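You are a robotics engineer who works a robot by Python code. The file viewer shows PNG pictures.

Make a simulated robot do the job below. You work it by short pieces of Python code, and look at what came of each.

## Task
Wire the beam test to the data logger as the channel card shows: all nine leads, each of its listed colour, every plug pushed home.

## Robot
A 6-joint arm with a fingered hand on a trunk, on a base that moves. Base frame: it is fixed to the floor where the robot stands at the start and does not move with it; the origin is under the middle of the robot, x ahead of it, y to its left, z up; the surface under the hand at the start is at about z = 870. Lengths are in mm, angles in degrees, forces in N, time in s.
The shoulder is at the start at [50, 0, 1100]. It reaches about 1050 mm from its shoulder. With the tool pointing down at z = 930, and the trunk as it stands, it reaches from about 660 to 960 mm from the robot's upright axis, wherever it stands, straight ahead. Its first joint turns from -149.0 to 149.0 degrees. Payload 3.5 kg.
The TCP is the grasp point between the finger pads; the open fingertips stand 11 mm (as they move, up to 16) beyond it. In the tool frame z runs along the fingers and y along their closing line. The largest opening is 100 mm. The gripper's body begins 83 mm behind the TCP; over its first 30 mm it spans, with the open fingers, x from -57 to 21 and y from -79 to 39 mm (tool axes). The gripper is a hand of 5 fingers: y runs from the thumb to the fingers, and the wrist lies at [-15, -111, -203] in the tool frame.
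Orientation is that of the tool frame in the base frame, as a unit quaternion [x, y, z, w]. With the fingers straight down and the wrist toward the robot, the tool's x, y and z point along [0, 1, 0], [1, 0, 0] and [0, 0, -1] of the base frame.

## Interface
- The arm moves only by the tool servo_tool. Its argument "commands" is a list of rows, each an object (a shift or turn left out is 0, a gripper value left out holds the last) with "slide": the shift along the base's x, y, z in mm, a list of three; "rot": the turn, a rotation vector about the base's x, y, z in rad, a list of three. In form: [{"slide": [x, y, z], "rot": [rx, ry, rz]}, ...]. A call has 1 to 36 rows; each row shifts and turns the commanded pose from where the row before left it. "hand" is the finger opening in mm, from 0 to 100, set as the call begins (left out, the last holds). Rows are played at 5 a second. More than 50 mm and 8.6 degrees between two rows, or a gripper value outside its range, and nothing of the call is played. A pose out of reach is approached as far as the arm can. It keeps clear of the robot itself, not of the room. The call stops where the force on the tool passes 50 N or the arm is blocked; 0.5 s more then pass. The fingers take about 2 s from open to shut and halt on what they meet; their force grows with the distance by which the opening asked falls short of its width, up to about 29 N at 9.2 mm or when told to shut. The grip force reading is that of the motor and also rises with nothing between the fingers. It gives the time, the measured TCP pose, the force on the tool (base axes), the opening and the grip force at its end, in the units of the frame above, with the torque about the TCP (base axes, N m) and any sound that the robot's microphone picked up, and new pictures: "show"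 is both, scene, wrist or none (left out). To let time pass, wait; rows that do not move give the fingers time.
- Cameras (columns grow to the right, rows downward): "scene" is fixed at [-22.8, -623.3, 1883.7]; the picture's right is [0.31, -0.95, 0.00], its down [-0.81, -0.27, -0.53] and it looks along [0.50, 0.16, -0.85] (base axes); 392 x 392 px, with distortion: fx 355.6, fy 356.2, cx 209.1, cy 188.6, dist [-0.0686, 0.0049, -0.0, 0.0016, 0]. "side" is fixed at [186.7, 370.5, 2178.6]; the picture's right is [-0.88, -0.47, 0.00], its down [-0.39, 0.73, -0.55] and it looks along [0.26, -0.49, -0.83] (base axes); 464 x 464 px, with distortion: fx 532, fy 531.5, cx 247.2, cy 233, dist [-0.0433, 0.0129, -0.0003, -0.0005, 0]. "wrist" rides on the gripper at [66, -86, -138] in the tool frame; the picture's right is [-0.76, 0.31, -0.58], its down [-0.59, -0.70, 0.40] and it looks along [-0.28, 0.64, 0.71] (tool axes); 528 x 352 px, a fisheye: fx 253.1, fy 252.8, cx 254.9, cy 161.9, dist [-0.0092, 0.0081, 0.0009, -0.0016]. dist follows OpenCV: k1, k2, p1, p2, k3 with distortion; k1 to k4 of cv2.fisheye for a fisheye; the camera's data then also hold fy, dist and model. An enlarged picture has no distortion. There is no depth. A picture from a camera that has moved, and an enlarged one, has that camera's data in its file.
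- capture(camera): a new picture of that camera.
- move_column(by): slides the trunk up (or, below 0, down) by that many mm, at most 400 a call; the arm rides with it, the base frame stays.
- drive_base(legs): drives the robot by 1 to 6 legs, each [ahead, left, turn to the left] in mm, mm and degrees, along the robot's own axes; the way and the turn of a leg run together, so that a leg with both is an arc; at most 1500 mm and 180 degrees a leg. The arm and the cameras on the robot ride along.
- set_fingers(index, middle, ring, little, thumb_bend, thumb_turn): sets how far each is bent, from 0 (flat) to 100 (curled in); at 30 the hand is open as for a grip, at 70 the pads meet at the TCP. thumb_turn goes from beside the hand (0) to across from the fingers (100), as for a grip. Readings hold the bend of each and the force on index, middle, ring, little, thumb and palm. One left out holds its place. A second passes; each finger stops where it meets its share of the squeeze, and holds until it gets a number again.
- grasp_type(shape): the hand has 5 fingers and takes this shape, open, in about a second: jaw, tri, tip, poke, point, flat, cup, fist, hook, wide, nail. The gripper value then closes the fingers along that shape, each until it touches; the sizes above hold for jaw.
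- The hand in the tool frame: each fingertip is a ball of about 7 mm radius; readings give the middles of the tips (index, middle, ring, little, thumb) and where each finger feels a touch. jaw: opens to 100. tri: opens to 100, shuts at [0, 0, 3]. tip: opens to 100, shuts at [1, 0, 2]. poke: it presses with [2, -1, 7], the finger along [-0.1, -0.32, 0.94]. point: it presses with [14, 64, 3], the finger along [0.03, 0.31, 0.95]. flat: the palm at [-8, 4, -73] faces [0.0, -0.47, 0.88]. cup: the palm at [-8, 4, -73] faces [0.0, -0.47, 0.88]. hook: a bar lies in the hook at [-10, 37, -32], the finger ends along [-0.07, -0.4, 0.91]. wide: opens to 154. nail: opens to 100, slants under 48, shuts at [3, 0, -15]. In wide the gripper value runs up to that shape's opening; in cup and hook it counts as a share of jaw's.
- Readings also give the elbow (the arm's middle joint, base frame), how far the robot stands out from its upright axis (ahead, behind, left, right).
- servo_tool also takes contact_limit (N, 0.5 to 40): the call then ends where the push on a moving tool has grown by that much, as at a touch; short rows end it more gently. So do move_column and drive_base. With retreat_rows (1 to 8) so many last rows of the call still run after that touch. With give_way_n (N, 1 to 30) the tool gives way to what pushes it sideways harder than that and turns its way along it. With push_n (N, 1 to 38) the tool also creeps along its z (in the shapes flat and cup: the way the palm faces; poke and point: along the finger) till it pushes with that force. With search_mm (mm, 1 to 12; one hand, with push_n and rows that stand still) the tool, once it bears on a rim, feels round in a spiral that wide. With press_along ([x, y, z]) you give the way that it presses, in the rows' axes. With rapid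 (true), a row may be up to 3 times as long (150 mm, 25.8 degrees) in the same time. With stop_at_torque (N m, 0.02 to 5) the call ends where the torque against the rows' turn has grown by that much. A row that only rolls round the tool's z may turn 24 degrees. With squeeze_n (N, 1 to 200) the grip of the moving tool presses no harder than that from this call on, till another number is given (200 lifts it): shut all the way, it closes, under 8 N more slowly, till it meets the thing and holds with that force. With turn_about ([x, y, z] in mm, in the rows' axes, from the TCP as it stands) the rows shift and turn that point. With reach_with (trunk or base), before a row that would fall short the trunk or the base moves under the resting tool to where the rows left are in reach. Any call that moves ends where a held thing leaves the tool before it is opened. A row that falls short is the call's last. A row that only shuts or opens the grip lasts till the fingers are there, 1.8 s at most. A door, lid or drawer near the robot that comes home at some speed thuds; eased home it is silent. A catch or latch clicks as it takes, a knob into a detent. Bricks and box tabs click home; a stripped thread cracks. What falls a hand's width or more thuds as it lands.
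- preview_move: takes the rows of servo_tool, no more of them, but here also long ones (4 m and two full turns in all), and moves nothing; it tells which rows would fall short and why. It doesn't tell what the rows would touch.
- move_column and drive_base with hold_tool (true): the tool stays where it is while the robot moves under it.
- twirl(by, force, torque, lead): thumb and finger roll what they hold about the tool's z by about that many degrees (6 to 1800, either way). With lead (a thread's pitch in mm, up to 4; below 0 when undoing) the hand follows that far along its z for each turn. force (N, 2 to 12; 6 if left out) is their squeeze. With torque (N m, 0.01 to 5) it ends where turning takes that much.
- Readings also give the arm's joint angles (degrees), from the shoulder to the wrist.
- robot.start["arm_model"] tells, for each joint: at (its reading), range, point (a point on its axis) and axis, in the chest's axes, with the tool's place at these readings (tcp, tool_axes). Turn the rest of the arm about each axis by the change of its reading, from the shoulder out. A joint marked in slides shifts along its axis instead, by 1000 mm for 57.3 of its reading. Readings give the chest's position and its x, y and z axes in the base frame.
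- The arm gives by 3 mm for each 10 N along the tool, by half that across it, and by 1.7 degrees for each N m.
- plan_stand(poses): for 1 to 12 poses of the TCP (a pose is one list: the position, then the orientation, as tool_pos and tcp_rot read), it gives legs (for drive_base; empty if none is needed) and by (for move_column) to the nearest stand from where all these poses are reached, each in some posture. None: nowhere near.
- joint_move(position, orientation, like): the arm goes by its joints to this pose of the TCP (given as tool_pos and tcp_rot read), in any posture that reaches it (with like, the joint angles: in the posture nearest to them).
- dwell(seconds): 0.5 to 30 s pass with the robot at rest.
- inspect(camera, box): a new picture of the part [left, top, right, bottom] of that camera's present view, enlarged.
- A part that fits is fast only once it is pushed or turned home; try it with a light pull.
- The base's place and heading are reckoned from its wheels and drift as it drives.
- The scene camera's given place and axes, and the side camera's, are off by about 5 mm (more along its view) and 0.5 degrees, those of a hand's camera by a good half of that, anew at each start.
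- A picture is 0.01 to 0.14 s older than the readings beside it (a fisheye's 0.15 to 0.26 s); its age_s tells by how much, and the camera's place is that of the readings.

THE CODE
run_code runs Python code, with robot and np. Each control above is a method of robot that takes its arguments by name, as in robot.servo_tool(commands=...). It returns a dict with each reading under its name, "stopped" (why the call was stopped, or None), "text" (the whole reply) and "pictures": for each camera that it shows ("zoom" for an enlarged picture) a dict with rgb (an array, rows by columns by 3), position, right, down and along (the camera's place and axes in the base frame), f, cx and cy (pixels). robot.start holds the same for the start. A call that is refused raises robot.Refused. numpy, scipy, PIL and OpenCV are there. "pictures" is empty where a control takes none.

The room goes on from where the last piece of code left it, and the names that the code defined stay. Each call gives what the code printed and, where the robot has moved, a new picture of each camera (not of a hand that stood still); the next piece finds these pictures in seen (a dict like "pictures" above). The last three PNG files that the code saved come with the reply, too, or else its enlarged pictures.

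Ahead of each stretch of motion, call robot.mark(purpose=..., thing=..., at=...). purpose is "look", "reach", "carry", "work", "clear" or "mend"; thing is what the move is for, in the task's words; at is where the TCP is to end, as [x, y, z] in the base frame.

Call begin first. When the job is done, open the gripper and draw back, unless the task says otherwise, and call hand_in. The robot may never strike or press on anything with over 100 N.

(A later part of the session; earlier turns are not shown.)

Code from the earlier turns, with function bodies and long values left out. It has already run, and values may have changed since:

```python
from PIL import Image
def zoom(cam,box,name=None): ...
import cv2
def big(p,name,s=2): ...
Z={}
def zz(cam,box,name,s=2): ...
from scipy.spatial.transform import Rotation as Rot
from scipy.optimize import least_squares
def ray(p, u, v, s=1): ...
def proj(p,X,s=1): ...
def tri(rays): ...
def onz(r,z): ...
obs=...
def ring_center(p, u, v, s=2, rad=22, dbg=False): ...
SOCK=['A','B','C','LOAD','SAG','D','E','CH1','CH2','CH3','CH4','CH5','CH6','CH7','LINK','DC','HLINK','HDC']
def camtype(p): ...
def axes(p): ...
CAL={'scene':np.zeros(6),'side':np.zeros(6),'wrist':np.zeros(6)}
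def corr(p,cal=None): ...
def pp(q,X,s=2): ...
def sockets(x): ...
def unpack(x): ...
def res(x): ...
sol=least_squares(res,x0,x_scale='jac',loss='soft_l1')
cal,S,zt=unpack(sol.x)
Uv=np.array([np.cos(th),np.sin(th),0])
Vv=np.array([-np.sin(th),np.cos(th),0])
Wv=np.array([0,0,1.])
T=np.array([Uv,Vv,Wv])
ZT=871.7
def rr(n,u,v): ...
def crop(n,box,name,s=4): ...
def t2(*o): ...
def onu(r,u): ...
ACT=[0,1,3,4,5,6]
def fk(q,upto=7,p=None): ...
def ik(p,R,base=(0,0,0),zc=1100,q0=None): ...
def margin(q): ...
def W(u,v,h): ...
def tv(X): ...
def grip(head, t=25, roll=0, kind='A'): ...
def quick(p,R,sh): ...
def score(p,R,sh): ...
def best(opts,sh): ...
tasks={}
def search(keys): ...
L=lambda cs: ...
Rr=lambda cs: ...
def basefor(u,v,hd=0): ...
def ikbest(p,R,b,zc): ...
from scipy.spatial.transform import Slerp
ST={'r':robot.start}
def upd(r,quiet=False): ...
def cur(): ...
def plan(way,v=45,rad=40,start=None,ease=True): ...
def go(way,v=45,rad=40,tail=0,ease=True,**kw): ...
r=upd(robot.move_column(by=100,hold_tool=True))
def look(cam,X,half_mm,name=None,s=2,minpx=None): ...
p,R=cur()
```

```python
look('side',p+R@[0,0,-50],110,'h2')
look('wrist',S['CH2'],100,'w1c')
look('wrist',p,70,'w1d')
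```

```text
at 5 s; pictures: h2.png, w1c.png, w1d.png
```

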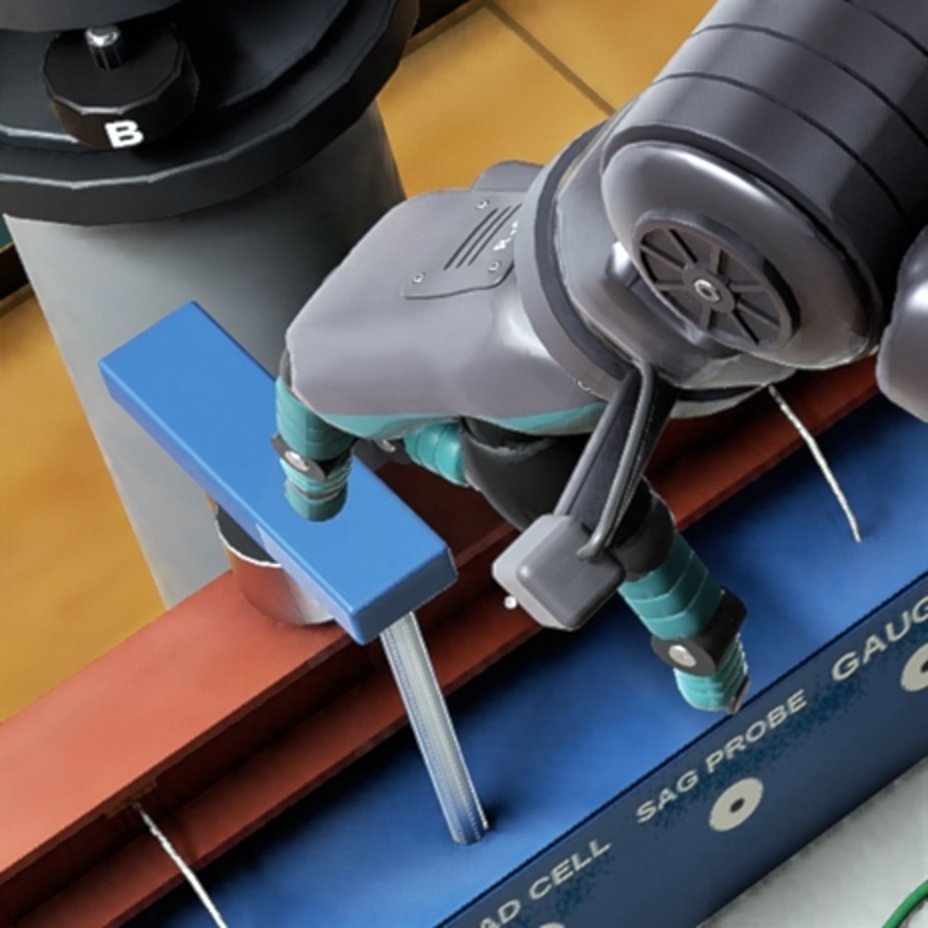

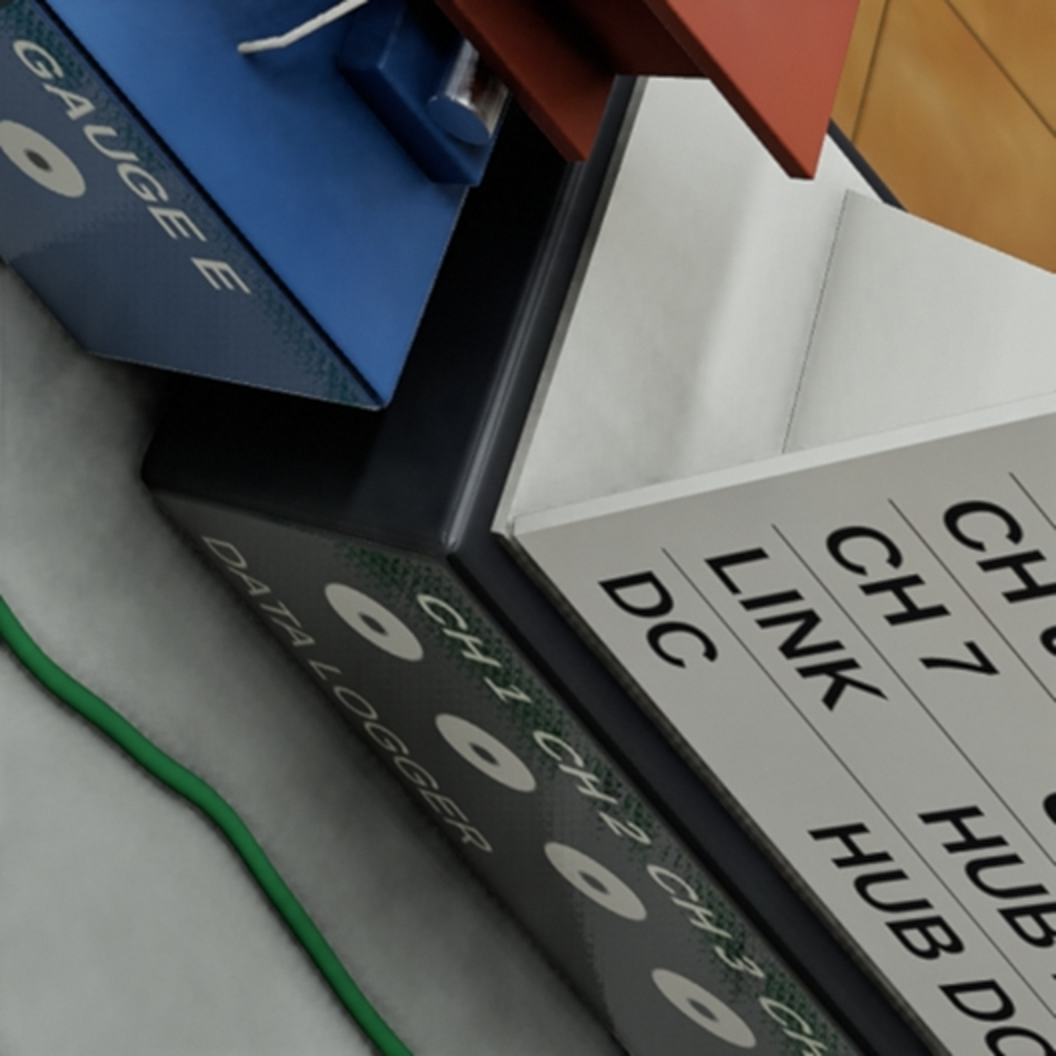

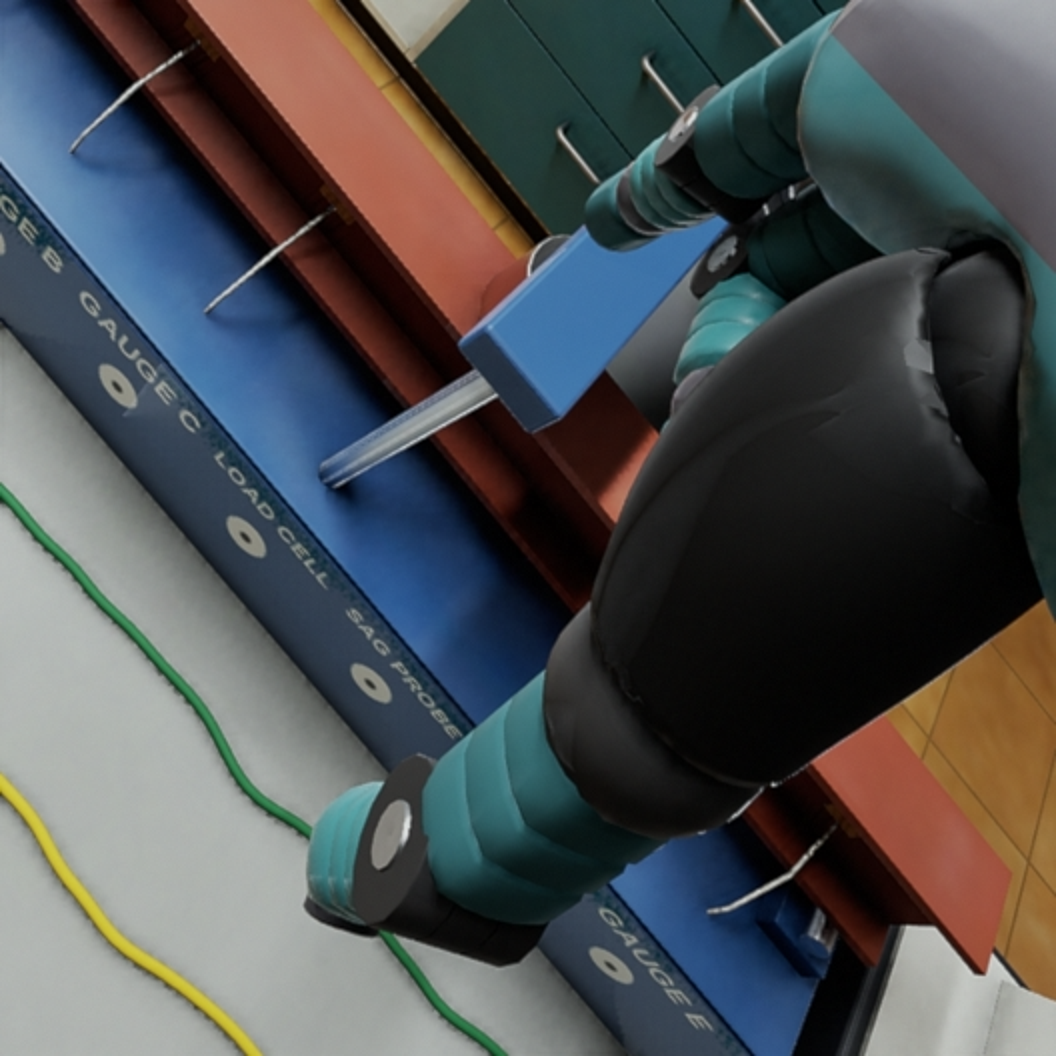

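```python
def addsock(n,items,rad=24,tol=4):
    for k,u,v in items:
        r=ring_center(Z[n],u,v,2,rad=rad)
        ok=r and np.hypot(r[0]-u,r[1]-v)<tol
        obs[k]=[o for o in obs[k] if o[0]!=n]+[(n,r[0],r[1]) if ok else (n,u,v)]
        print(n,k,(u,v),None if r is None else np.round(r,1),ok)
addsock('w1a',[('A',461,348),('B',618,531),('C',769,710),('LOAD',918,884)])
addsock('w1b',[('C',256,59),('LOAD',414,245),('SAG',569,426),('E',866,775)])
addsock('w1c',[('CH1',373,622),('CH2',485,752),('CH3',595,881),('CH4',704,1008)],rad=40)
addsock('h2',[('SAG',737,805)])
obs['greenLtip'].append(('w1a',248,364));obs['yellowLtip'].append(('w1a',146,673))
obs['rigFLbot'].append(('w1a',331,277));obs['rigFLtop'].append(('w1a',346,114))
EP0={'wa','wb','wc','wd','we'}
def shift(q,e):
    M=Rot.from_euler('z',e[2]).as_matrix(); c=np.array([0,-170,0.]); q=dict(q)
    q['position']=M@(q['position']-c)+c+[e[0],e[1],0]
    for k in('right','down','along'): q[k]=M@q[k]
    return q
def jit(q,j):
    q=dict(q); M=Rot.from_rotvec(j[3:]).as_matrix(); c=q['position']+q['along']*170
    q['position']=M@(q['position']-c)+c+j[:3]
    for k in('right','down','along'): q[k]=M@q[k]
    return q
BA={'s':sol.x[18:36].copy(),'ep':np.zeros(3),'J':{}}
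EXTRA=[]   # (picture, u, v, known base point, sigma px)
def posekey(p): return tuple(np.round(p['position'],1))
def bundle(verbose=True):
    global S,Uv,Vv,T,ZT
    free=[k for k in obs if k not in SOCK and len(obs[k])>1]
    names=sorted({o[0] for k in obs for o in obs[k]}|{e[0] for e in EXTRA})
    keys=sorted({posekey(Z[n]) for n in names if camtype(Z[n])=='wrist'})
    allk=SOCK+free
    byp={n:[(allk.index(k),o[1],o[2],0.6 if k in SOCK else 2.5) for k in allk for o in obs[k] if o[0]==n] for n in names}
    byp={n:np.array(v) for n,v in byp.items() if v}
    nf=len(free)
    x0=np.r_[CAL['scene'],CAL['side'],CAL['wrist'],BA['s'],BA['ep'],np.concatenate([S[k] for k in free]),np.concatenate([BA['J'].get(k,np.zeros(6)) for k in keys])]
    tips=[i for i,k in enumerate(allk) if k.endswith('tip')]
    def un(x):
        cal={'scene':x[0:6],'side':x[6:12],'wrist':x[12:18]}; s=sockets(x[18:35])
        X=np.r_[np.array([s[k] for k in SOCK]),x[39:39+3*nf].reshape(-1,3)]
        return cal,X,x[39+3*nf:].reshape(-1,6)
    def res(x):
        cal,X,J=un(x); r=[]
        for n,a in byp.items():
            q=corr(Z[n],cal)
            if camtype(Z[n])=='wrist': q=jit(q,J[keys.index(posekey(Z[n]))])
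            if n in EP0: q=shift(q,x[36:39])
            r.append(((pp(q,X[a[:,0].astype(int)])-a[:,1:3])/a[:,3:4]).ravel())
        for n,u,v,Y,sg in EXTRA: r.append((pp(corr(Z[n],cal),Y)-[u,v])/sg)
        r.append((X[tips,2]-x[35])/0.7)
        for c,sp,sr in [('scene',5,0.45),('side',5,0.45),('wrist',2.5,0.3)]:
            r+= [cal[c][:3]/np.array([sp,sp,sp*2]),cal[c][3:]/np.radians(sr)]
        r.append(x[36:39]/[3,3,0.005]); r.append((J/[.6,.6,.6,.002,.002,.002]).ravel())
        return np.concatenate(r)
    so=least_squares(res,x0,x_scale='jac',loss='soft_l1',max_nfev=25)
    cal,X,J=un(so.x); CAL.update(cal); BA['s']=so.x[18:36].copy(); BA['ep']=so.x[36:39].copy(); BA['J'].update(dict(zip(keys,J)))
    S.update(dict(zip(allk,X))); th=so.x[21]; ZT=so.x[35]-6
    Uv=np.array([np.cos(th),np.sin(th),0]);Vv=np.array([-np.sin(th),np.cos(th),0]);T=np.array([Uv,Vv,Wv])
    if verbose:
        print('cost',so.cost,len(so.fun),'ep',so.x[36:39],'th',np.degrees(so.x[[21,26,33]]),'ZT',ZT)
        for c in cal: print(c,cal[c][:3],np.degrees(cal[c][3:]))
        print('J',np.c_[J[:,:3],np.degrees(J[:,3:])])
        for k in ['A','E','CH1','CH7','HDC','greenLtip']: print(k,S[k],tv(S[k]))
        cov=np.linalg.inv(so.jac.T@so.jac); print('sd',np.sqrt(np.diag(cov))[18:36])
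import time;t0=time.time();bundle();print(time.time()-t0)
```

```text
w1a A (461, 348) [461.5 347.5  25.4  67.9] True
w1a B (618, 531) [617.8 531.1  26.   63.8] True
w1a C (769, 710) [770.  710.   26.1  61.9] True
w1a LOAD (918, 884) [917.8 883.4  25.8  59.5] True
w1b C (256, 59) [256.   58.4  28.   66.1] True
w1b LOAD (414, 245) [414.4 244.4  27.6  63.8] True
w1b SAG (569, 426) [568.9 425.9  26.7  63.5] True
w1b E (866, 775) [866.  774.8  23.8  66. ] True
w1c CH1 (373, 622) [373.5 621.4  34.8 118.7] True
w1c CH2 (485, 752) [485.7 752.6  33.5 120.7] True
w1c CH3 (595, 881) [595.7 881.2  32.5 123. ] True
w1c CH4 (704, 1008) [ 703.5 1007.7   30.9  125.3] True
h2 SAG (737, 805) [735.7 804.   33.8  65.6] True
cost 21.205915847470063 302 ep [-0.74  2.71  0.  ] th [-17.99 -17.99 -17.84] ZT 871.3267306836335
scene [-0.73 -1.51  9.28] [-0.27  0.19 -0.15]
side [ 3.58  1.18 -2.54] [0.1  0.25 0.  ]
wrist [ 0.44 -0.16  0.65] [-0.06  0.07  0.03]
J [[ 0.05 -0.1  -0.01  0.05 -0.04  0.01]
 [-0.03  0.08  0.02 -0.06  0.04 -0.03]]
A [902.56  35.94 916.74] [847.34 312.9   45.41]
E [ 768.8  -376.01  916.74] [ 847.34 -120.22   45.41]
CH1 [ 727.5  -475.28  916.62] [ 838.71 -227.39   45.29]
CH7 [ 664.26 -669.98  916.62] [ 838.69 -432.1    45.29]
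HDC [ 592.01 -895.33  916.8 ] [ 839.56 -668.75   45.48]
greenLtip [878.84  82.19 877.27] [810.5  349.56   5.95]
sd [4.37 2.9  4.91 0.   0.49 3.8  3.68 4.91 0.   0.24 0.32 0.34 4.15 5.66 4.95 0.   0.53 5.07]
9.911539554595947
at 5 s; pictures: none, as the robot has not moved
```

```python
p,R=cur()
def tt(*o):
    X,e=tri([rr(*a) for a in o]); return (R.T@(X-p)).round(1).tolist(),np.round(e,1).tolist()
print('idx PIP hub',tt(('h2',297,463),('w1d',685,124)))
print('thumb IP hub',tt(('h2',681,655),('w1d',391,835)))
print('mid PIP hub',tt(('h2',386,448),('w1d',724,253)))
print('idx tip',tt(('h2',316,497),('w1d',614,216)))
def ontool(r_,axis,val):
    o,d=r_; o=R.T@(o-p); d=R.T@d; return (o+d*(val-o[axis])/d[axis]).round(1)
print('idx MCP',ontool(rr('h2',283,365),0,18))
print('little PIP',ontool(rr('h1',610,415),0,-53), 'little MCP',ontool(rr('h1',615,285),0,-52))
for n,cam in [('h1','scene'),('h2','side'),('w1d','wrist')]:
    print(n,[pp(corr(Z[n]),p+R@np.array(f)).round().tolist() for f in ST['r']['fingertips']])
print('crossbar',t2(('h2',360,612),('w1d',460,343)),t2(('h2',452,548),('w1d',563,418)))
```

```text
idx PIP hub ([15.1, 41.9, -38.6], [0.3, 0.3])
thumb IP hub ([10.7, -60.7, -22.8], [0.0, 0.0])
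mid PIP hub ([0.5, 27.3, -36.6], [0.3, 0.3])
idx tip ([2.0, 56.5, 0.2], [0.2, 0.2])
idx MCP [ 18.   31.4 -85.2]
little PIP [-53.   10.9 -48.7] little MCP [-52.   26.2 -77.6]
h1 [[518.0, 431.0], [430.0, 486.0], [472.0, 486.0], [502.0, 456.0], [359.0, 689.0]]
h2 [[324.0, 497.0], [550.0, 497.0], [599.0, 439.0], [605.0, 383.0], [712.0, 680.0]]
w1d [[617.0, 225.0], [682.0, 516.0], [801.0, 598.0], [910.0, 602.0], [371.0, 850.0]]
crossbar ([846.7, 112.6, 222.9], [3.6, 3.6]) ([844.1, 84.3, 232.8], [0.4, 0.4])
at 5 s; pictures: none, as the robot has not moved
```

```python
robot.mark(purpose='reach',thing='green lead, left plug',at=W(795,321,10).tolist())
r=go([(W(770,230,230),grip(95,20)),(W(790,318,75),grip(90,35))],hand=44,rad=80)
print(r['fingertips'],r['bend'])
p,R=cur()
look('scene',p+R@[0,0,-20],90,'h1');look('side',p+R@[0,0,-20],90,'h2');look('wrist',W(810,310,20),75,'w2a')
```

```text
t 7.1 stop None uvh [789.7 319.1  73.8] F [-0.7 -0.1  0.9] open 52.5 grip 0.1 q [-12.0, 82.0, 0.0, 11.0, 10.0, -33.0, 36.0] chest 1197.8
   err [-0.3  1.1 -1.2] [0.32 0.09 0.  ]
[[0.3, 33.0, 3.7], [-7.9, -12.1, -32.1], [-24.1, -17.4, -41.0], [-32.9, -15.6, -48.8], [0.4, -28.7, 2.3]] [48.0, 91.0, 94.0, 96.0, 52.0, 100.0]
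at 9 s; pictures: scene, wrist, side, h1.png, h2.png, w2a.png
```

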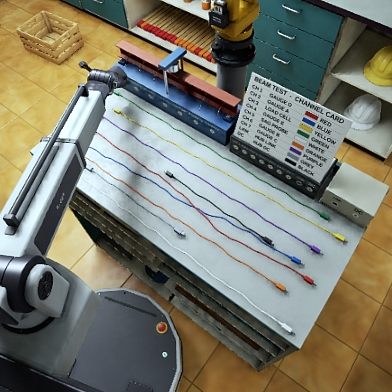

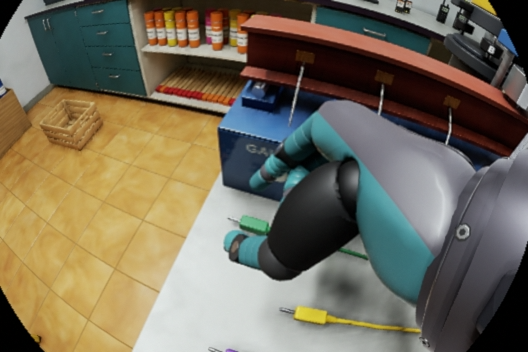

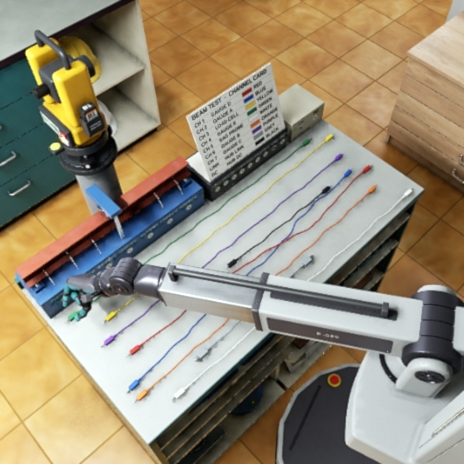

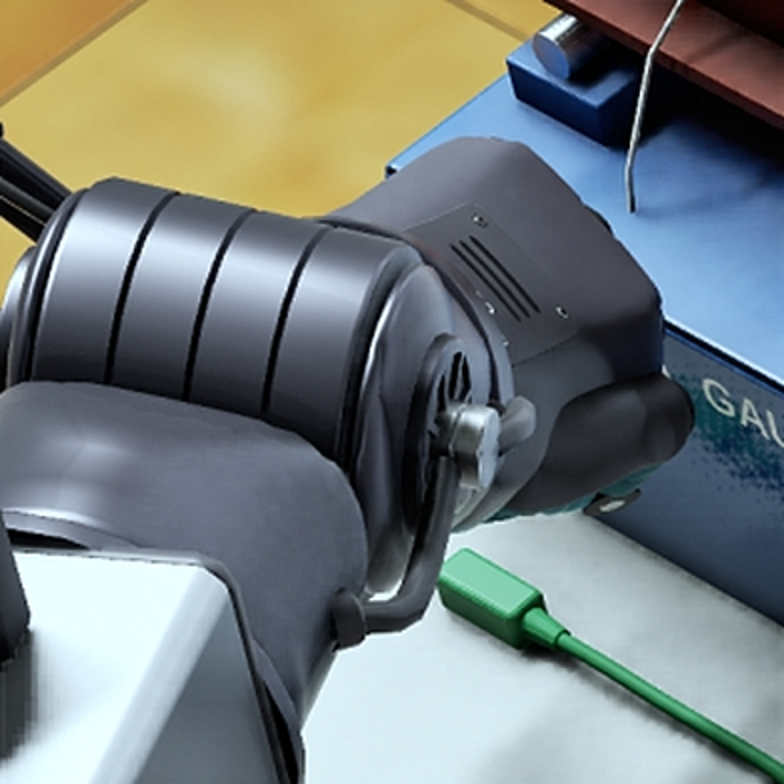

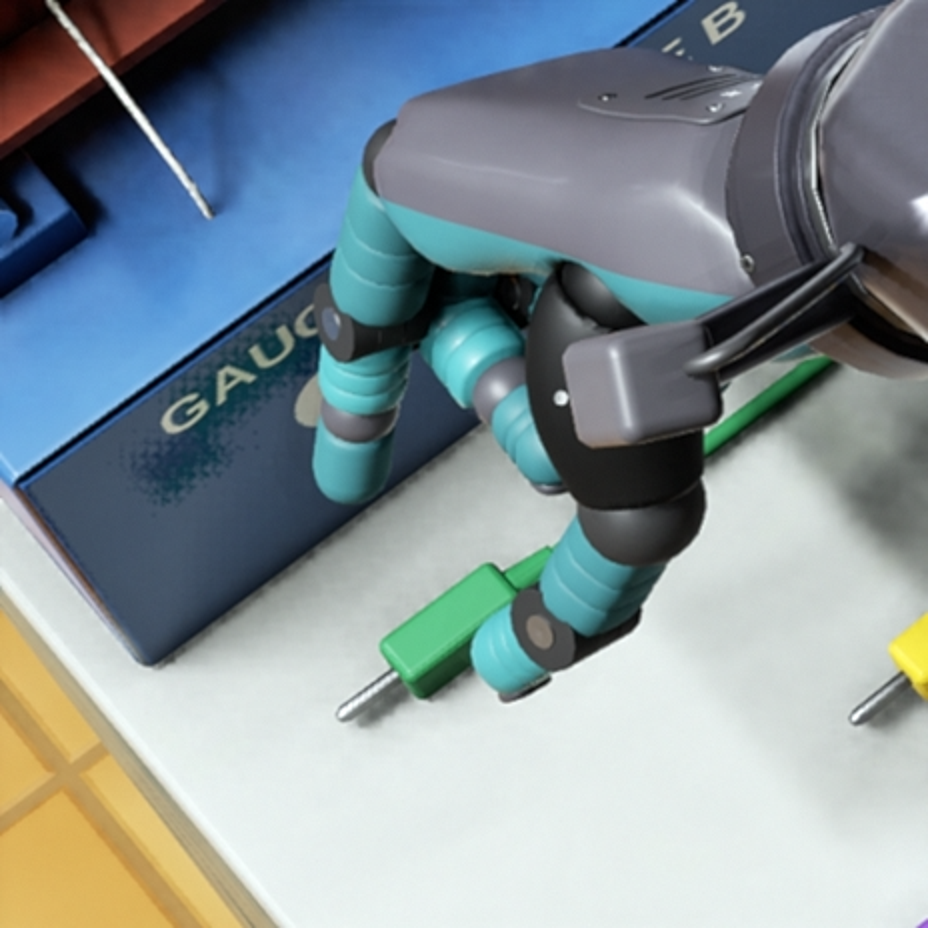

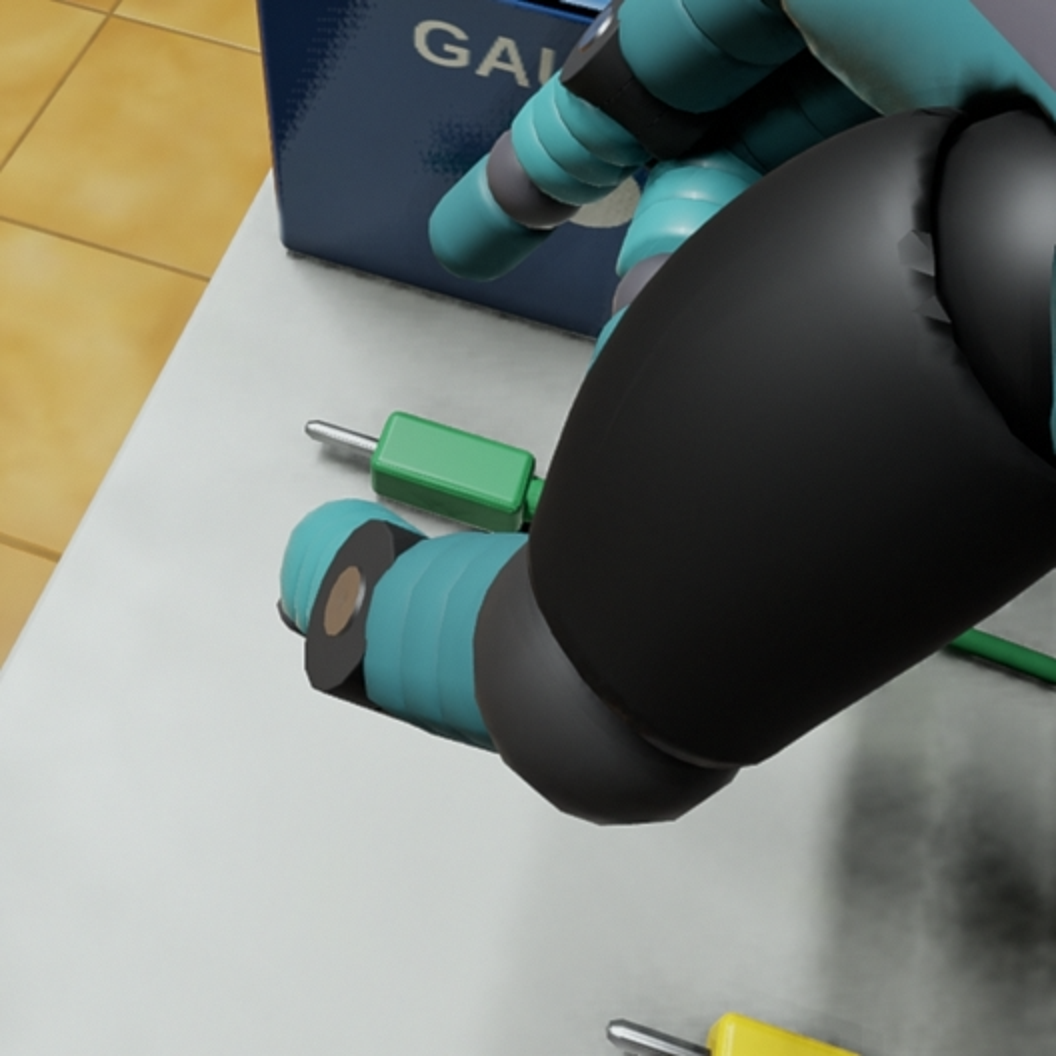

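```python
r=robot.capture(camera='wrist'); print(r.keys()); print(r['text'][:900])
```

```text
dict_keys(['stopped', 'text', 'taken', 'pictures'])
taken
at 9 s; pictures: none, as the robot has not moved
```

```python
obs['greenLtip']+= [('w2a',307,428),('h2',338,717)]
obs['yellowLtip']+= [('w2a',609,1030),('h2',852,722)]
obs['rigFLbot']+=[('w2a',284,250),('h2',147,666)]
look('wrist',W(720,270,5),70,'w2b')
look('wrist',W(880,200,100),130,'w2c')
bundle()
p,R=cur()
print('idx PIP hub',tt(('h2',331,323),('w2a',597,34)),t2(('h2',331,323),('w2a',597,34)))
print('thumb IP hub',tt(('h2',540,632),('w2a',343,601)))
print('idx tip',tt(('h2',352,466),('w2a',478,232)))
print('idx DIP',tt(('h2',359,412),('w2a',535,178)))
print('thumb tip',tt(('h2',510,655),('w2a',345,565)))
```

```text
cost 3403.1359079816475 320 ep [-0.3   2.39  0.  ] th [-18.07 -18.08 -17.92] ZT 868.3896599012212
scene [-0.44  0.16 12.11] [-0.26  0.24 -0.09]
side [3.05 1.11 0.77] [0.08 0.27 0.07]
wrist [-0.41  1.32  3.44] [-0.06  0.16  0.1 ]
J [[ 0.14 -0.31 -0.05  0.03 -0.06  0.01]
 [-0.01  0.08  0.02 -0.06  0.05 -0.02]
 [-0.1   0.21  0.07  0.02 -0.   -0.02]]
A [903.86  34.16 913.91] [848.68 312.86  45.52]
E [ 769.53 -377.52  913.91] [ 848.68 -120.19   45.52]
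CH1 [ 728.08 -476.74  913.81] [ 840.05 -227.36   45.42]
CH7 [ 664.58 -671.29  913.81] [ 840.03 -432.02   45.42]
HDC [ 592.08 -896.52  913.9 ] [ 840.98 -668.63   45.51]
greenLtip [880.45  80.53 874.31] [812.04 349.68   5.92]
sd [4.24 1.56 4.08 0.   0.36 4.06 3.22 4.08 0.   0.17 0.27 0.28 4.39 4.89 4.14 0.   0.42 4.26]
idx PIP hub ([10.8, 32.5, -31.6], [0.1, 0.1]) ([821.7, 310.8, 108.7], [0.1, 0.1])
thumb IP hub ([5.1, -35.9, -11.7], [0.8, 0.8])
idx tip ([-1.8, 27.2, 5.7], [0.3, 0.3])
idx DIP ([0.1, 28.7, -8.3], [0.1, 0.1])
thumb tip ([-3.2, -23.7, 8.8], [0.8, 0.8])
at 9 s; pictures: w2b.png, w2c.png
```

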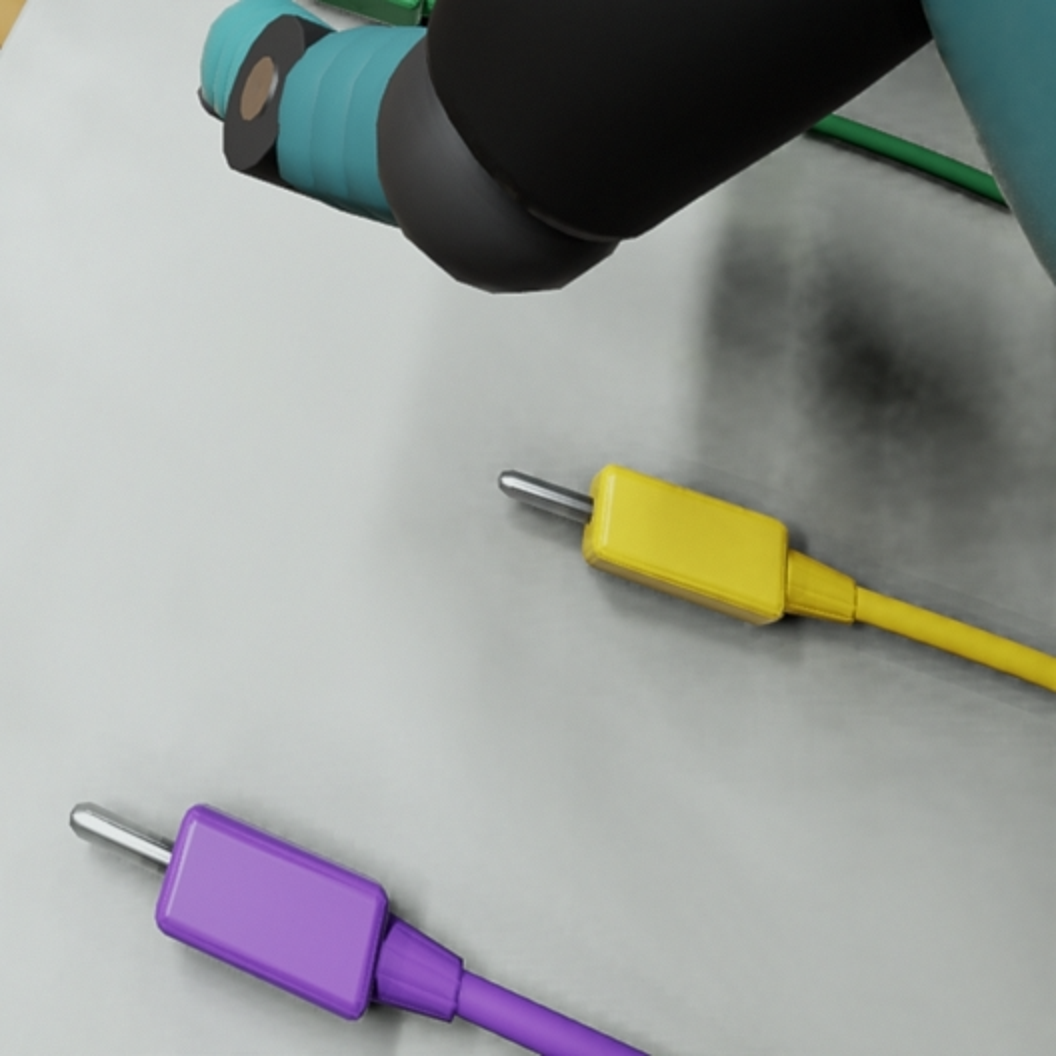

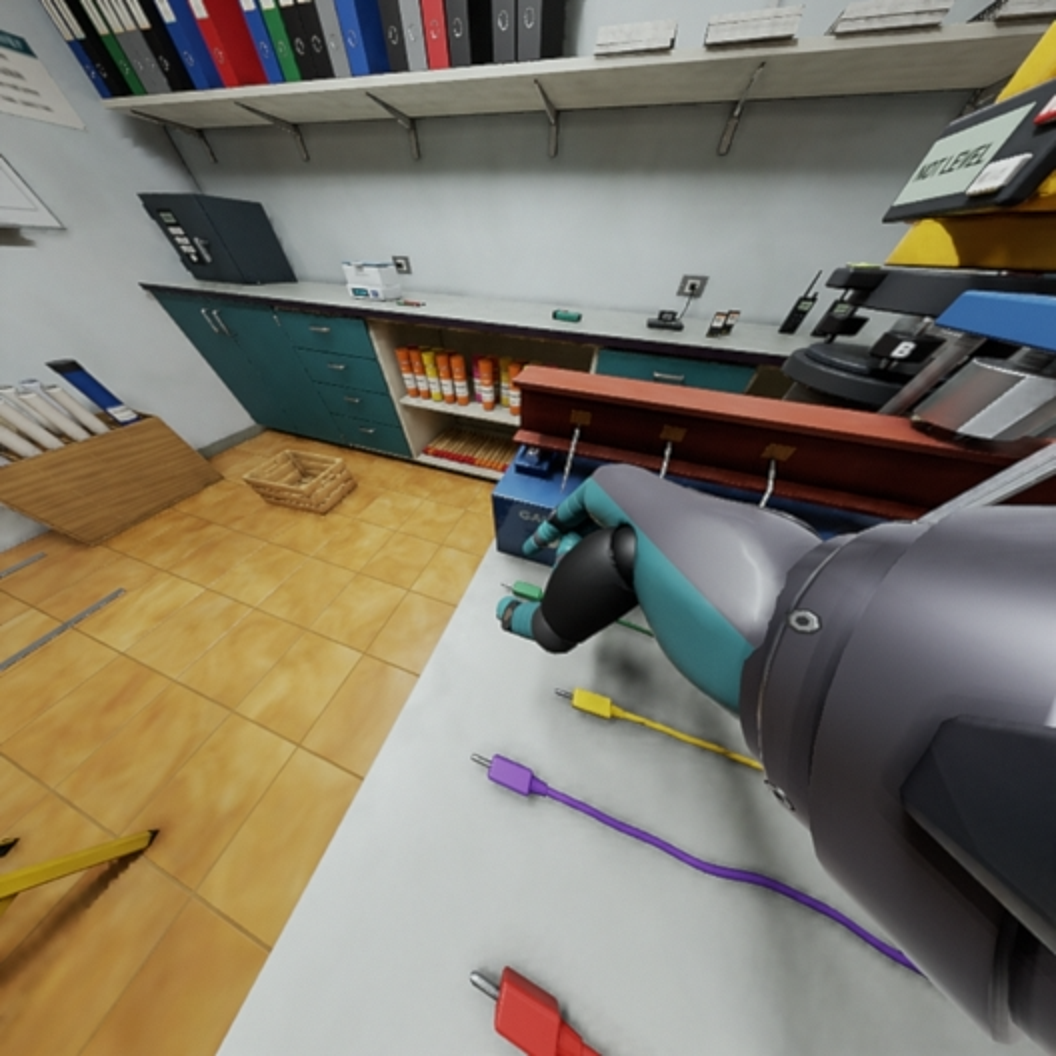

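```python
obs['SAG']=[o for o in obs['SAG'] if o[0]!='h2']
Z['s2']=Z['h2']; Z['c2']=Z['h1']
for k in obs: obs[k]=[(('s2',)+o[1:]) if o[0]=='h2' else o for o in obs[k]]
obs['yellowLtip'].append(('w2b',500,480)); obs['purpleLtip'].append(('w2b',71,817)); obs['redLtip'].append(('w2c',472,977))
bundle()
for k in ['greenLtip','yellowLtip','purpleLtip','redLtip','rigFLbot']:
    print(k,tv(S[k]),[(o[0],(pp(corr(Z[o[0]]),S[k])-o[1:]).round(1).tolist()) for o in obs[k]])
print('idx PIP hub',tt(('s2',331,323),('w2a',597,34)),t2(('s2',331,323),('w2a',597,34)))
print('idx tip',tt(('s2',352,466),('w2a',478,232)))
print('thumb tip',tt(('s2',510,655),('w2a',345,565)))
```

```text
cost 23.209394586126738 324 ep [-0.38  2.48  0.  ] th [-18.06 -18.07 -17.91] ZT 869.0033098990987
scene [-0.3  -0.35 11.57] [-0.28  0.23 -0.09]
side [2.52 1.39 0.78] [0.1  0.3  0.06]
wrist [-0.2   1.58  2.89] [-0.04  0.15  0.08]
J [[ 0.14 -0.31 -0.05  0.03 -0.06  0.  ]
 [-0.01  0.08  0.03 -0.06  0.05 -0.02]
 [-0.1   0.2   0.05  0.02 -0.01 -0.  ]]
A [903.3   34.08 914.44] [848.23 312.43  45.44]
E [ 769.08 -377.53  914.44] [ 848.23 -120.51   45.44]
CH1 [ 727.67 -476.71  914.32] [ 839.61 -227.64   45.32]
CH7 [ 664.22 -671.25  914.32] [ 839.59 -432.27   45.32]
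HDC [ 591.71 -896.44  914.5 ] [ 840.46 -668.84   45.5 ]
greenLtip [879.84  80.4  874.89] [811.57 349.2    5.88]
sd [3.96 1.52 3.7  0.   0.32 3.93 3.11 3.71 0.   0.16 0.25 0.27 4.29 4.66 3.75 0.   0.39 3.84]
greenLtip [811.57 349.2    5.88] [('d', [0.5, -1.2]), ('sd', [-0.3, 0.2]), ('wa', [-15.2, -5.3]), ('w1a', [1.7, -0.9]), ('w2a', [-1.7, 0.4]), ('s2', [1.1, -0.4])]
yellowLtip [740.84 277.11   5.86] [('d', [0.4, -0.6]), ('sd', [0.5, 0.3]), ('wa', [-15.6, -4.0]), ('w1a', [2.3, -1.3]), ('w2a', [-2.4, 0.9]), ('s2', [0.1, -1.3]), ('w2b', [-1.7, 1.1])]
purpleLtip [688.69 320.49   6.1 ] [('f', [0.8, -1.3]), ('sd', [-0.1, 1.9]), ('wb', [-9.2, -2.7]), ('w2b', [-1.0, 1.0])]
redLtip [622.36 287.38   6.06] [('f', [1.2, -1.3]), ('se', [1.5, 0.6]), ('wb', [-9.6, -1.2]), ('w2c', [-0.9, 0.1])]
rigFLbot [850.43 370.08  -0.15] [('d', [-0.2, -1.8]), ('sd', [-0.6, 1.1]), ('wa', [-15.5, -4.5]), ('w1a', [3.3, 0.7]), ('w2a', [-1.4, -1.7]), ('s2', [1.7, 0.4])]
idx PIP hub ([10.6, 32.3, -31.7], [0.1, 0.1]) ([821.6, 310.4, 108.0], [0.1, 0.1])
idx tip ([-2.0, 27.1, 5.6], [0.4, 0.4])
thumb tip ([-3.3, -24.1, 8.4], [0.7, 0.7])
at 9 s; pictures: none, as the robot has not moved
```

```python
from scipy.spatial import ConvexHull
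from PIL import ImageDraw
def sph(n=60):
    i=np.arange(n)+0.5; ph=np.arccos(1-2*i/n); th=np.pi*(1+5**.5)*i
    return np.c_[np.cos(th)*np.sin(ph),np.sin(th)*np.sin(ph),np.cos(ph)]
SP=sph(120)
def circ(x,r,n=32):
    a=np.linspace(0,2*np.pi,n,endpoint=False); return np.c_[np.full(n,x),r*np.cos(a),r*np.sin(a)]
def rbox(L,Wd,H,r):
    c=np.array([[a*(L/2-r),b*(Wd/2-r),d*(H/2-r)] for a in(-1,1) for b in(-1,1) for d in(-1,1)])
    return np.concatenate([k+r*SP[(SP*np.sign(k)>-0.15).all(1)] for k in c])
def model(kind='jack',L=26,Wd=12,H=12,pl=14,pr=1.75,rl=10.5,r=1.5):
    if kind=='link':
        pin=np.array([[x,a*w,b*h] for x,w,h in[(L/2,4,5.85),(L/2+pl-2,4,5.85),(L/2+pl,1.8,3.6)] for a in(-1,1) for b in(-1,1)])
    else: pin=np.r_[circ(L/2,pr),circ(L/2+pl-1.3,pr),circ(L/2+pl,pr*0.45)]
    return dict(parts=[rbox(L,Wd,H,r),pin,np.r_[circ(-L/2,3.9),circ(-L/2-rl,2.6)]],tip=L/2+pl,L=L,W=Wd,H=H,pl=pl)
MJ=model()
def hulls(q,M,c,Rm):
    out=[]
    for Pm in M['parts']:
        uv=pp(q,c+Pm@Rm.T,1); h=ConvexHull(uv); out.append((Pm[h.vertices],uv[h.vertices],h.equations))
    return out
def samples(q,M,c,Rm,step_mm=0.8,parts=(0,1,2)):
    H=hulls(q,M,c,Rm); sc=q['f']/((c-q['position'])@q['along']); X=[];N=[];I=[]
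    for i,(P3,uv,eq) in enumerate(H):
        if i not in parts: continue
        uv2=np.r_[uv,uv[:1]];P32=np.r_[P3,P3[:1]]; d=np.diff(uv2,axis=0); l=np.linalg.norm(d,axis=1); s=np.r_[0,np.cumsum(l)]
        for a in np.arange(0,s[-1],step_mm*sc):
            j=min(np.searchsorted(s,a,side='right')-1,len(l)-1); f=(a-s[j])/l[j]; u=uv2[j]+f*d[j]
            if any(k!=i and (H[k][2][:,:2]@u+H[k][2][:,2]).max()<0.5*sc for k in range(len(H))): continue
            X.append(P32[j]+f*(P32[j+1]-P32[j])); N.append([d[j,1]/l[j],-d[j,0]/l[j]]); I.append(i)
    return np.array(X),np.array(N),np.array(I),sc
def occluded(q,X,caps):
    o=q['position']; m=np.zeros(len(X),bool); D=X-o; dist=np.linalg.norm(D,axis=1); D=D/dist[:,None]
    for a,b,r in caps:
        for s in np.linspace(0,1,10):
            c=a+(b-a)*s-o; t=D@c
            m|=(np.linalg.norm(c-t[:,None]*D,axis=1)<r)&(t<dist+25)
    return m
def edges(p,uv,N,rng_px,sc):
    if 'sm' not in p: p['sm']=cv2.GaussianBlur(cv2.cvtColor(p['rgb'],cv2.COLOR_RGB2LAB).astype(np.float32)*np.array([0.6,1.3,1.3],np.float32),(0,0),0.8)
    ts=np.arange(-rng_px-1,rng_px+1.01,0.5); G=(uv[:,None,:]+ts[None,:,None]*N[:,None,:]).astype(np.float32)
    V=cv2.remap(p['sm'],G[...,0],G[...,1],cv2.INTER_LINEAR,borderMode=cv2.BORDER_REPLICATE)
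    g=np.linalg.norm(V[:,4:]-V[:,:-4],axis=2); tt_=ts[2:-2]
    gw=g*np.exp(-0.5*(tt_/(rng_px*0.9))**2); j=gw.argmax(1); k=np.clip(j,1,len(tt_)-2); ar=np.arange(len(j))
    a,b,c=g[ar,k-1],g[ar,k],g[ar,k+1]; off=np.clip(0.5*(a-c)/np.minimum(a-2*b+c,-1e-6),-1,1)*0.5
    ok=(j>0)&(j<len(tt_)-1)&(b>7)&(uv>2).all(1)&(uv<p['rgb'].shape[0]-3).all(1)
    return tt_[k]+off,ok
def fitplug(names,c,Rm,M=None,sig=(3,3,3,8,8,8),caps=(),rngs=(2.5,1.8,1.2,0.8,0.6,0.5),qs=None,parts=(0,1,2),verbose=True,prior=None):
    M=M or MJ; qs=qs or {n:corr(Z[n]) for n in names}; c0,R0_=prior or (c.copy(),Rm.copy()); sg=np.r_[sig[:3],np.radians(sig[3:])]
    x=np.r_[R0_.T@(c-c0),Rot.from_matrix(R0_.T@Rm).as_rotvec()]
    pose=lambda x:(c0+R0_@x[:3],R0_@Rot.from_rotvec(x[3:]).as_matrix())
    for rg in rngs:
        c,Rm=pose(x); data=[]
        for n in names:
            q=qs[n]; X,N,I,sc=samples(q,M,c,Rm,parts=parts); Xw=c+X@Rm.T; uv=pp(q,Xw,1)
            t,ok=edges(Z[n],uv,N,max(rg*sc,2.0),sc); ok&=~occluded(q,Xw,caps)
            data.append((q,X[ok],N[ok],uv[ok]+t[ok,None]*N[ok],sc,np.where(I[ok]==2,0.5,1.0)))
        def f(x):
            c,Rm=pose(x)
            return np.concatenate([((pp(q,c+X@Rm.T,1)-E)*N).sum(1)/sc/(0.12+0.3/sc)*w for q,X,N,E,sc,w in data]+[x/sg])
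        so=least_squares(f,x,loss='cauchy',x_scale=sg); x=so.x
    c,Rm=pose(x)
    if verbose: print('  fit',[len(d[1]) for d in data],'med',np.median(np.abs(so.fun)).round(2),'dx',x[:3].round(2),np.degrees(x[3:]).round(1))
    return c,Rm,{n:d[3] for n,d in zip(names,data)}
def overlay(names,c,Rm,M=None,E=None,out='ov.png',marks=(),half=32,size=520,qs=None,ctr=None):
    M=M or MJ; ims=[]
    for n in names:
        q=qs[n] if qs else corr(Z[n]); cc=c+Rm[:,0]*5 if ctr is None else ctr; u=pp(q,cc,1); h=half*q['f']/((cc-q['position'])@q['along']); k=size/(2*h)
        A=np.array([[k,0,size/2-k*u[0]],[0,k,size/2-k*u[1]]]); im=cv2.warpAffine(Z[n]['rgb'],A,(size,size),flags=cv2.INTER_CUBIC)
        tr=lambda uv:(np.atleast_2d(uv)@A[:,:2].T+A[:,2])
        X,N,I,sc=samples(q,M,c,Rm,step_mm=0.9)
        for a in tr(pp(q,c+X@Rm.T,1)): cv2.circle(im,tuple((a*16).astype(int).tolist()),16,(255,0,255),-1,cv2.LINE_AA,4)
        for Y in marks:
            a=tr(pp(q,Y,1))[0]; cv2.drawMarker(im,tuple(a.round().astype(int).tolist()),(255,40,0),cv2.MARKER_CROSS,9,1)
        ims.append(im)
    Image.fromarray(np.concatenate(ims,1)).save(out)
def flat(head):
    f=T.T@np.array([np.cos(np.radians(head)),np.sin(np.radians(head)),0]); return np.array([f,np.cross(Wv,f),Wv]).T
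def heading(Rm): f=T@Rm[:,0]; return np.degrees(np.arctan2(f[1],f[0])),np.degrees(np.arcsin(f[2]))
c,Rm,E=fitplug(['w2b','sd','d','w1a'],W(741,250,6),flat(90),sig=(3,3,3,.5,.5,8)); print(tv(c),heading(Rm))
overlay(['w2b','sd','d','w1a'],c,Rm,out='a.png',size=420)
c,Rm,E=fitplug(['w2a','s2','c2'],W(811.5,322,6),flat(90),sig=(3,3,3,.5,.5,8)); print(tv(c),heading(Rm))
overlay(['w2a','s2','c2'],c,Rm,out='b.png')
```

```text
fit [155, 149, 126, 154] med 0.73 dx [ 0.41 -0.68  0.11] [-5.4  0.3  1.3]
[741.68 250.41   6.11] (np.float64(91.25389997508486), np.float64(-0.375742056680095))
  fit [120, 118, 107] med 0.81 dx [0.38 0.17 0.1 ] [-0.1  0.1 -0.1]
[811.33 322.38   6.1 ] (np.float64(89.93050914137088), np.float64(-0.08605353435035384))
at 9 s; pictures: a.png, b.png
```

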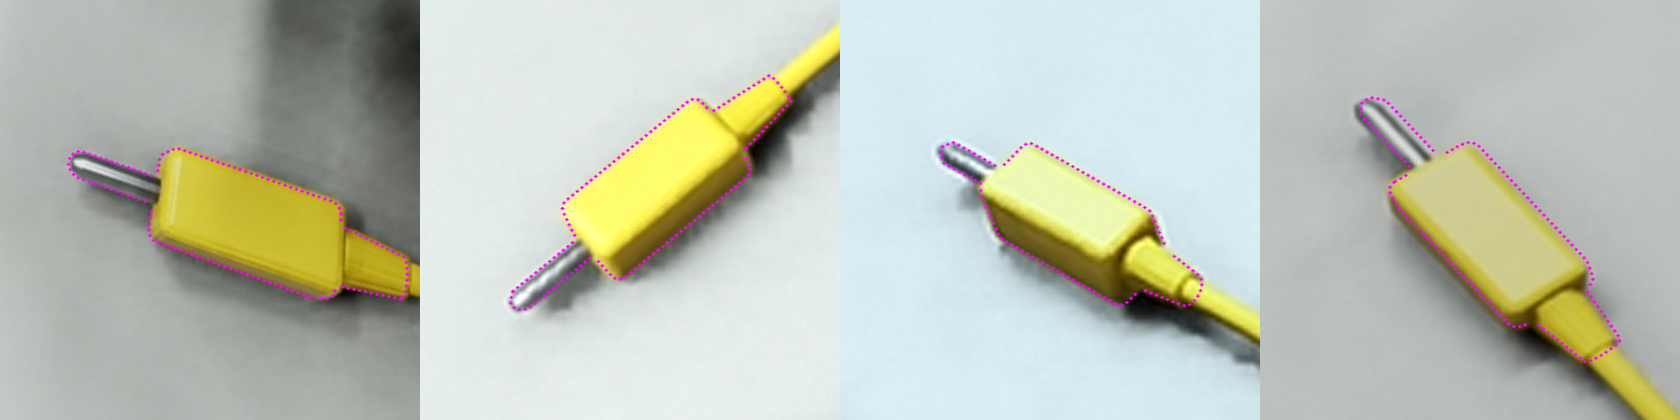

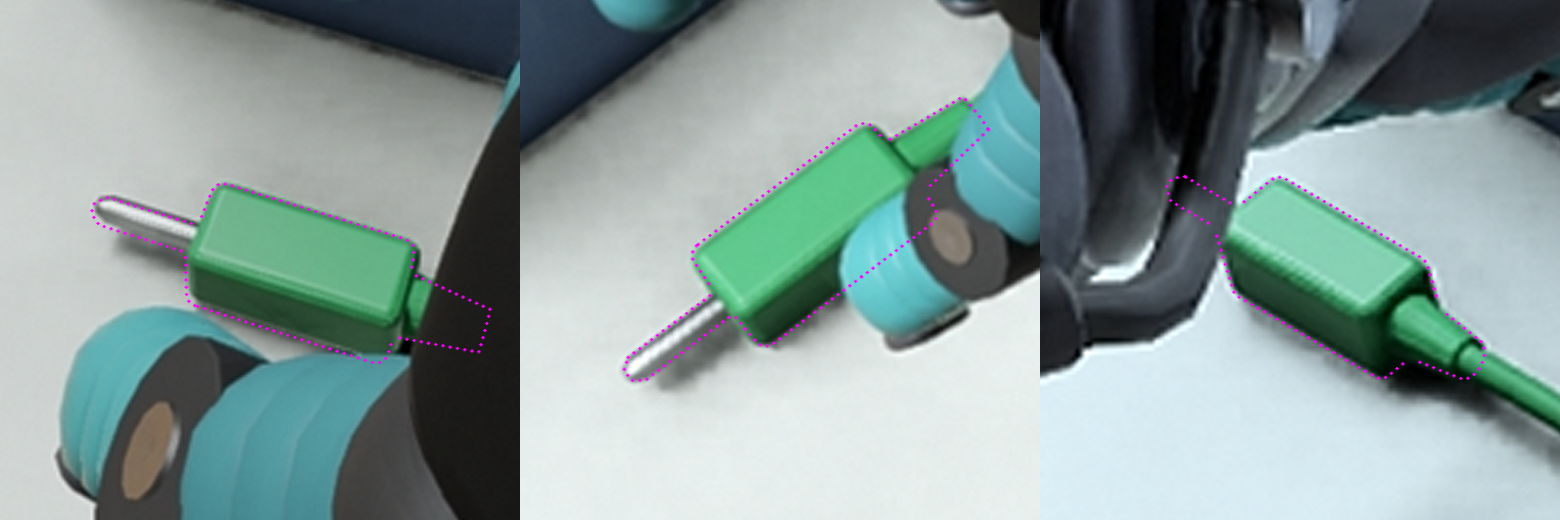

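```python
CNT=[0]
def shot(cam,X,half):
    CNT[0]+=1; n=f'{cam[:2]}{CNT[0]}'; Z[n]=look(cam,X,half); return n
def sheet(names,out,size=620):
    Image.fromarray(np.concatenate([cv2.resize(Z[n]['rgb'],(size,size),interpolation=cv2.INTER_CUBIC) for n in names],1)).save(out)
Rg=grip(90,35,-3)
r=go([(W(803.5,318.3,45),Rg),(W(803.5,318.3,25),Rg)],v=20,rad=20,hand=33,tail=1)
print(r['fingertips'],r['bend'])
p,R=cur()
n1=shot('wrist',p+R@[0,5,0],55);n2=shot('side',p+R@[0,10,-10],65);n3=shot('scene',p+R@[-10,20,-30],80)
sheet([n1,n2,n3],'a.png')
for n in (n1,n2): print(n,[pp(corr(Z[n]),p+R@np.array(r['fingertips'][i]),620/Z[n]['rgb'].shape[0]).round().tolist() for i in (0,4)])
```

```text
t 10.6 stop None uvh [805.3 315.8  26. ] F [ 0.7 -0.2  0.4] open 28.9 grip 0.0 q [-12.0, 77.0, 0.0, 12.0, 11.0, -27.0, 33.0] chest 1197.8
   err [ 1.8 -2.5  1. ] [-0.08  0.25  0.14]
[[-0.3, 24.0, 3.5], [-9.1, -12.5, -32.2], [-22.5, -17.3, -41.3], [-32.9, -13.9, -48.9], [-1.2, -23.9, 2.7]] [54.0, 91.0, 94.0, 96.0, 57.0, 100.0]
wr1 [[328.0, 221.0], [257.0, 424.0]]
si2 [[253.0, 307.0], [393.0, 461.0]]
at 11 s; pictures: scene, wrist, side, a.png
```

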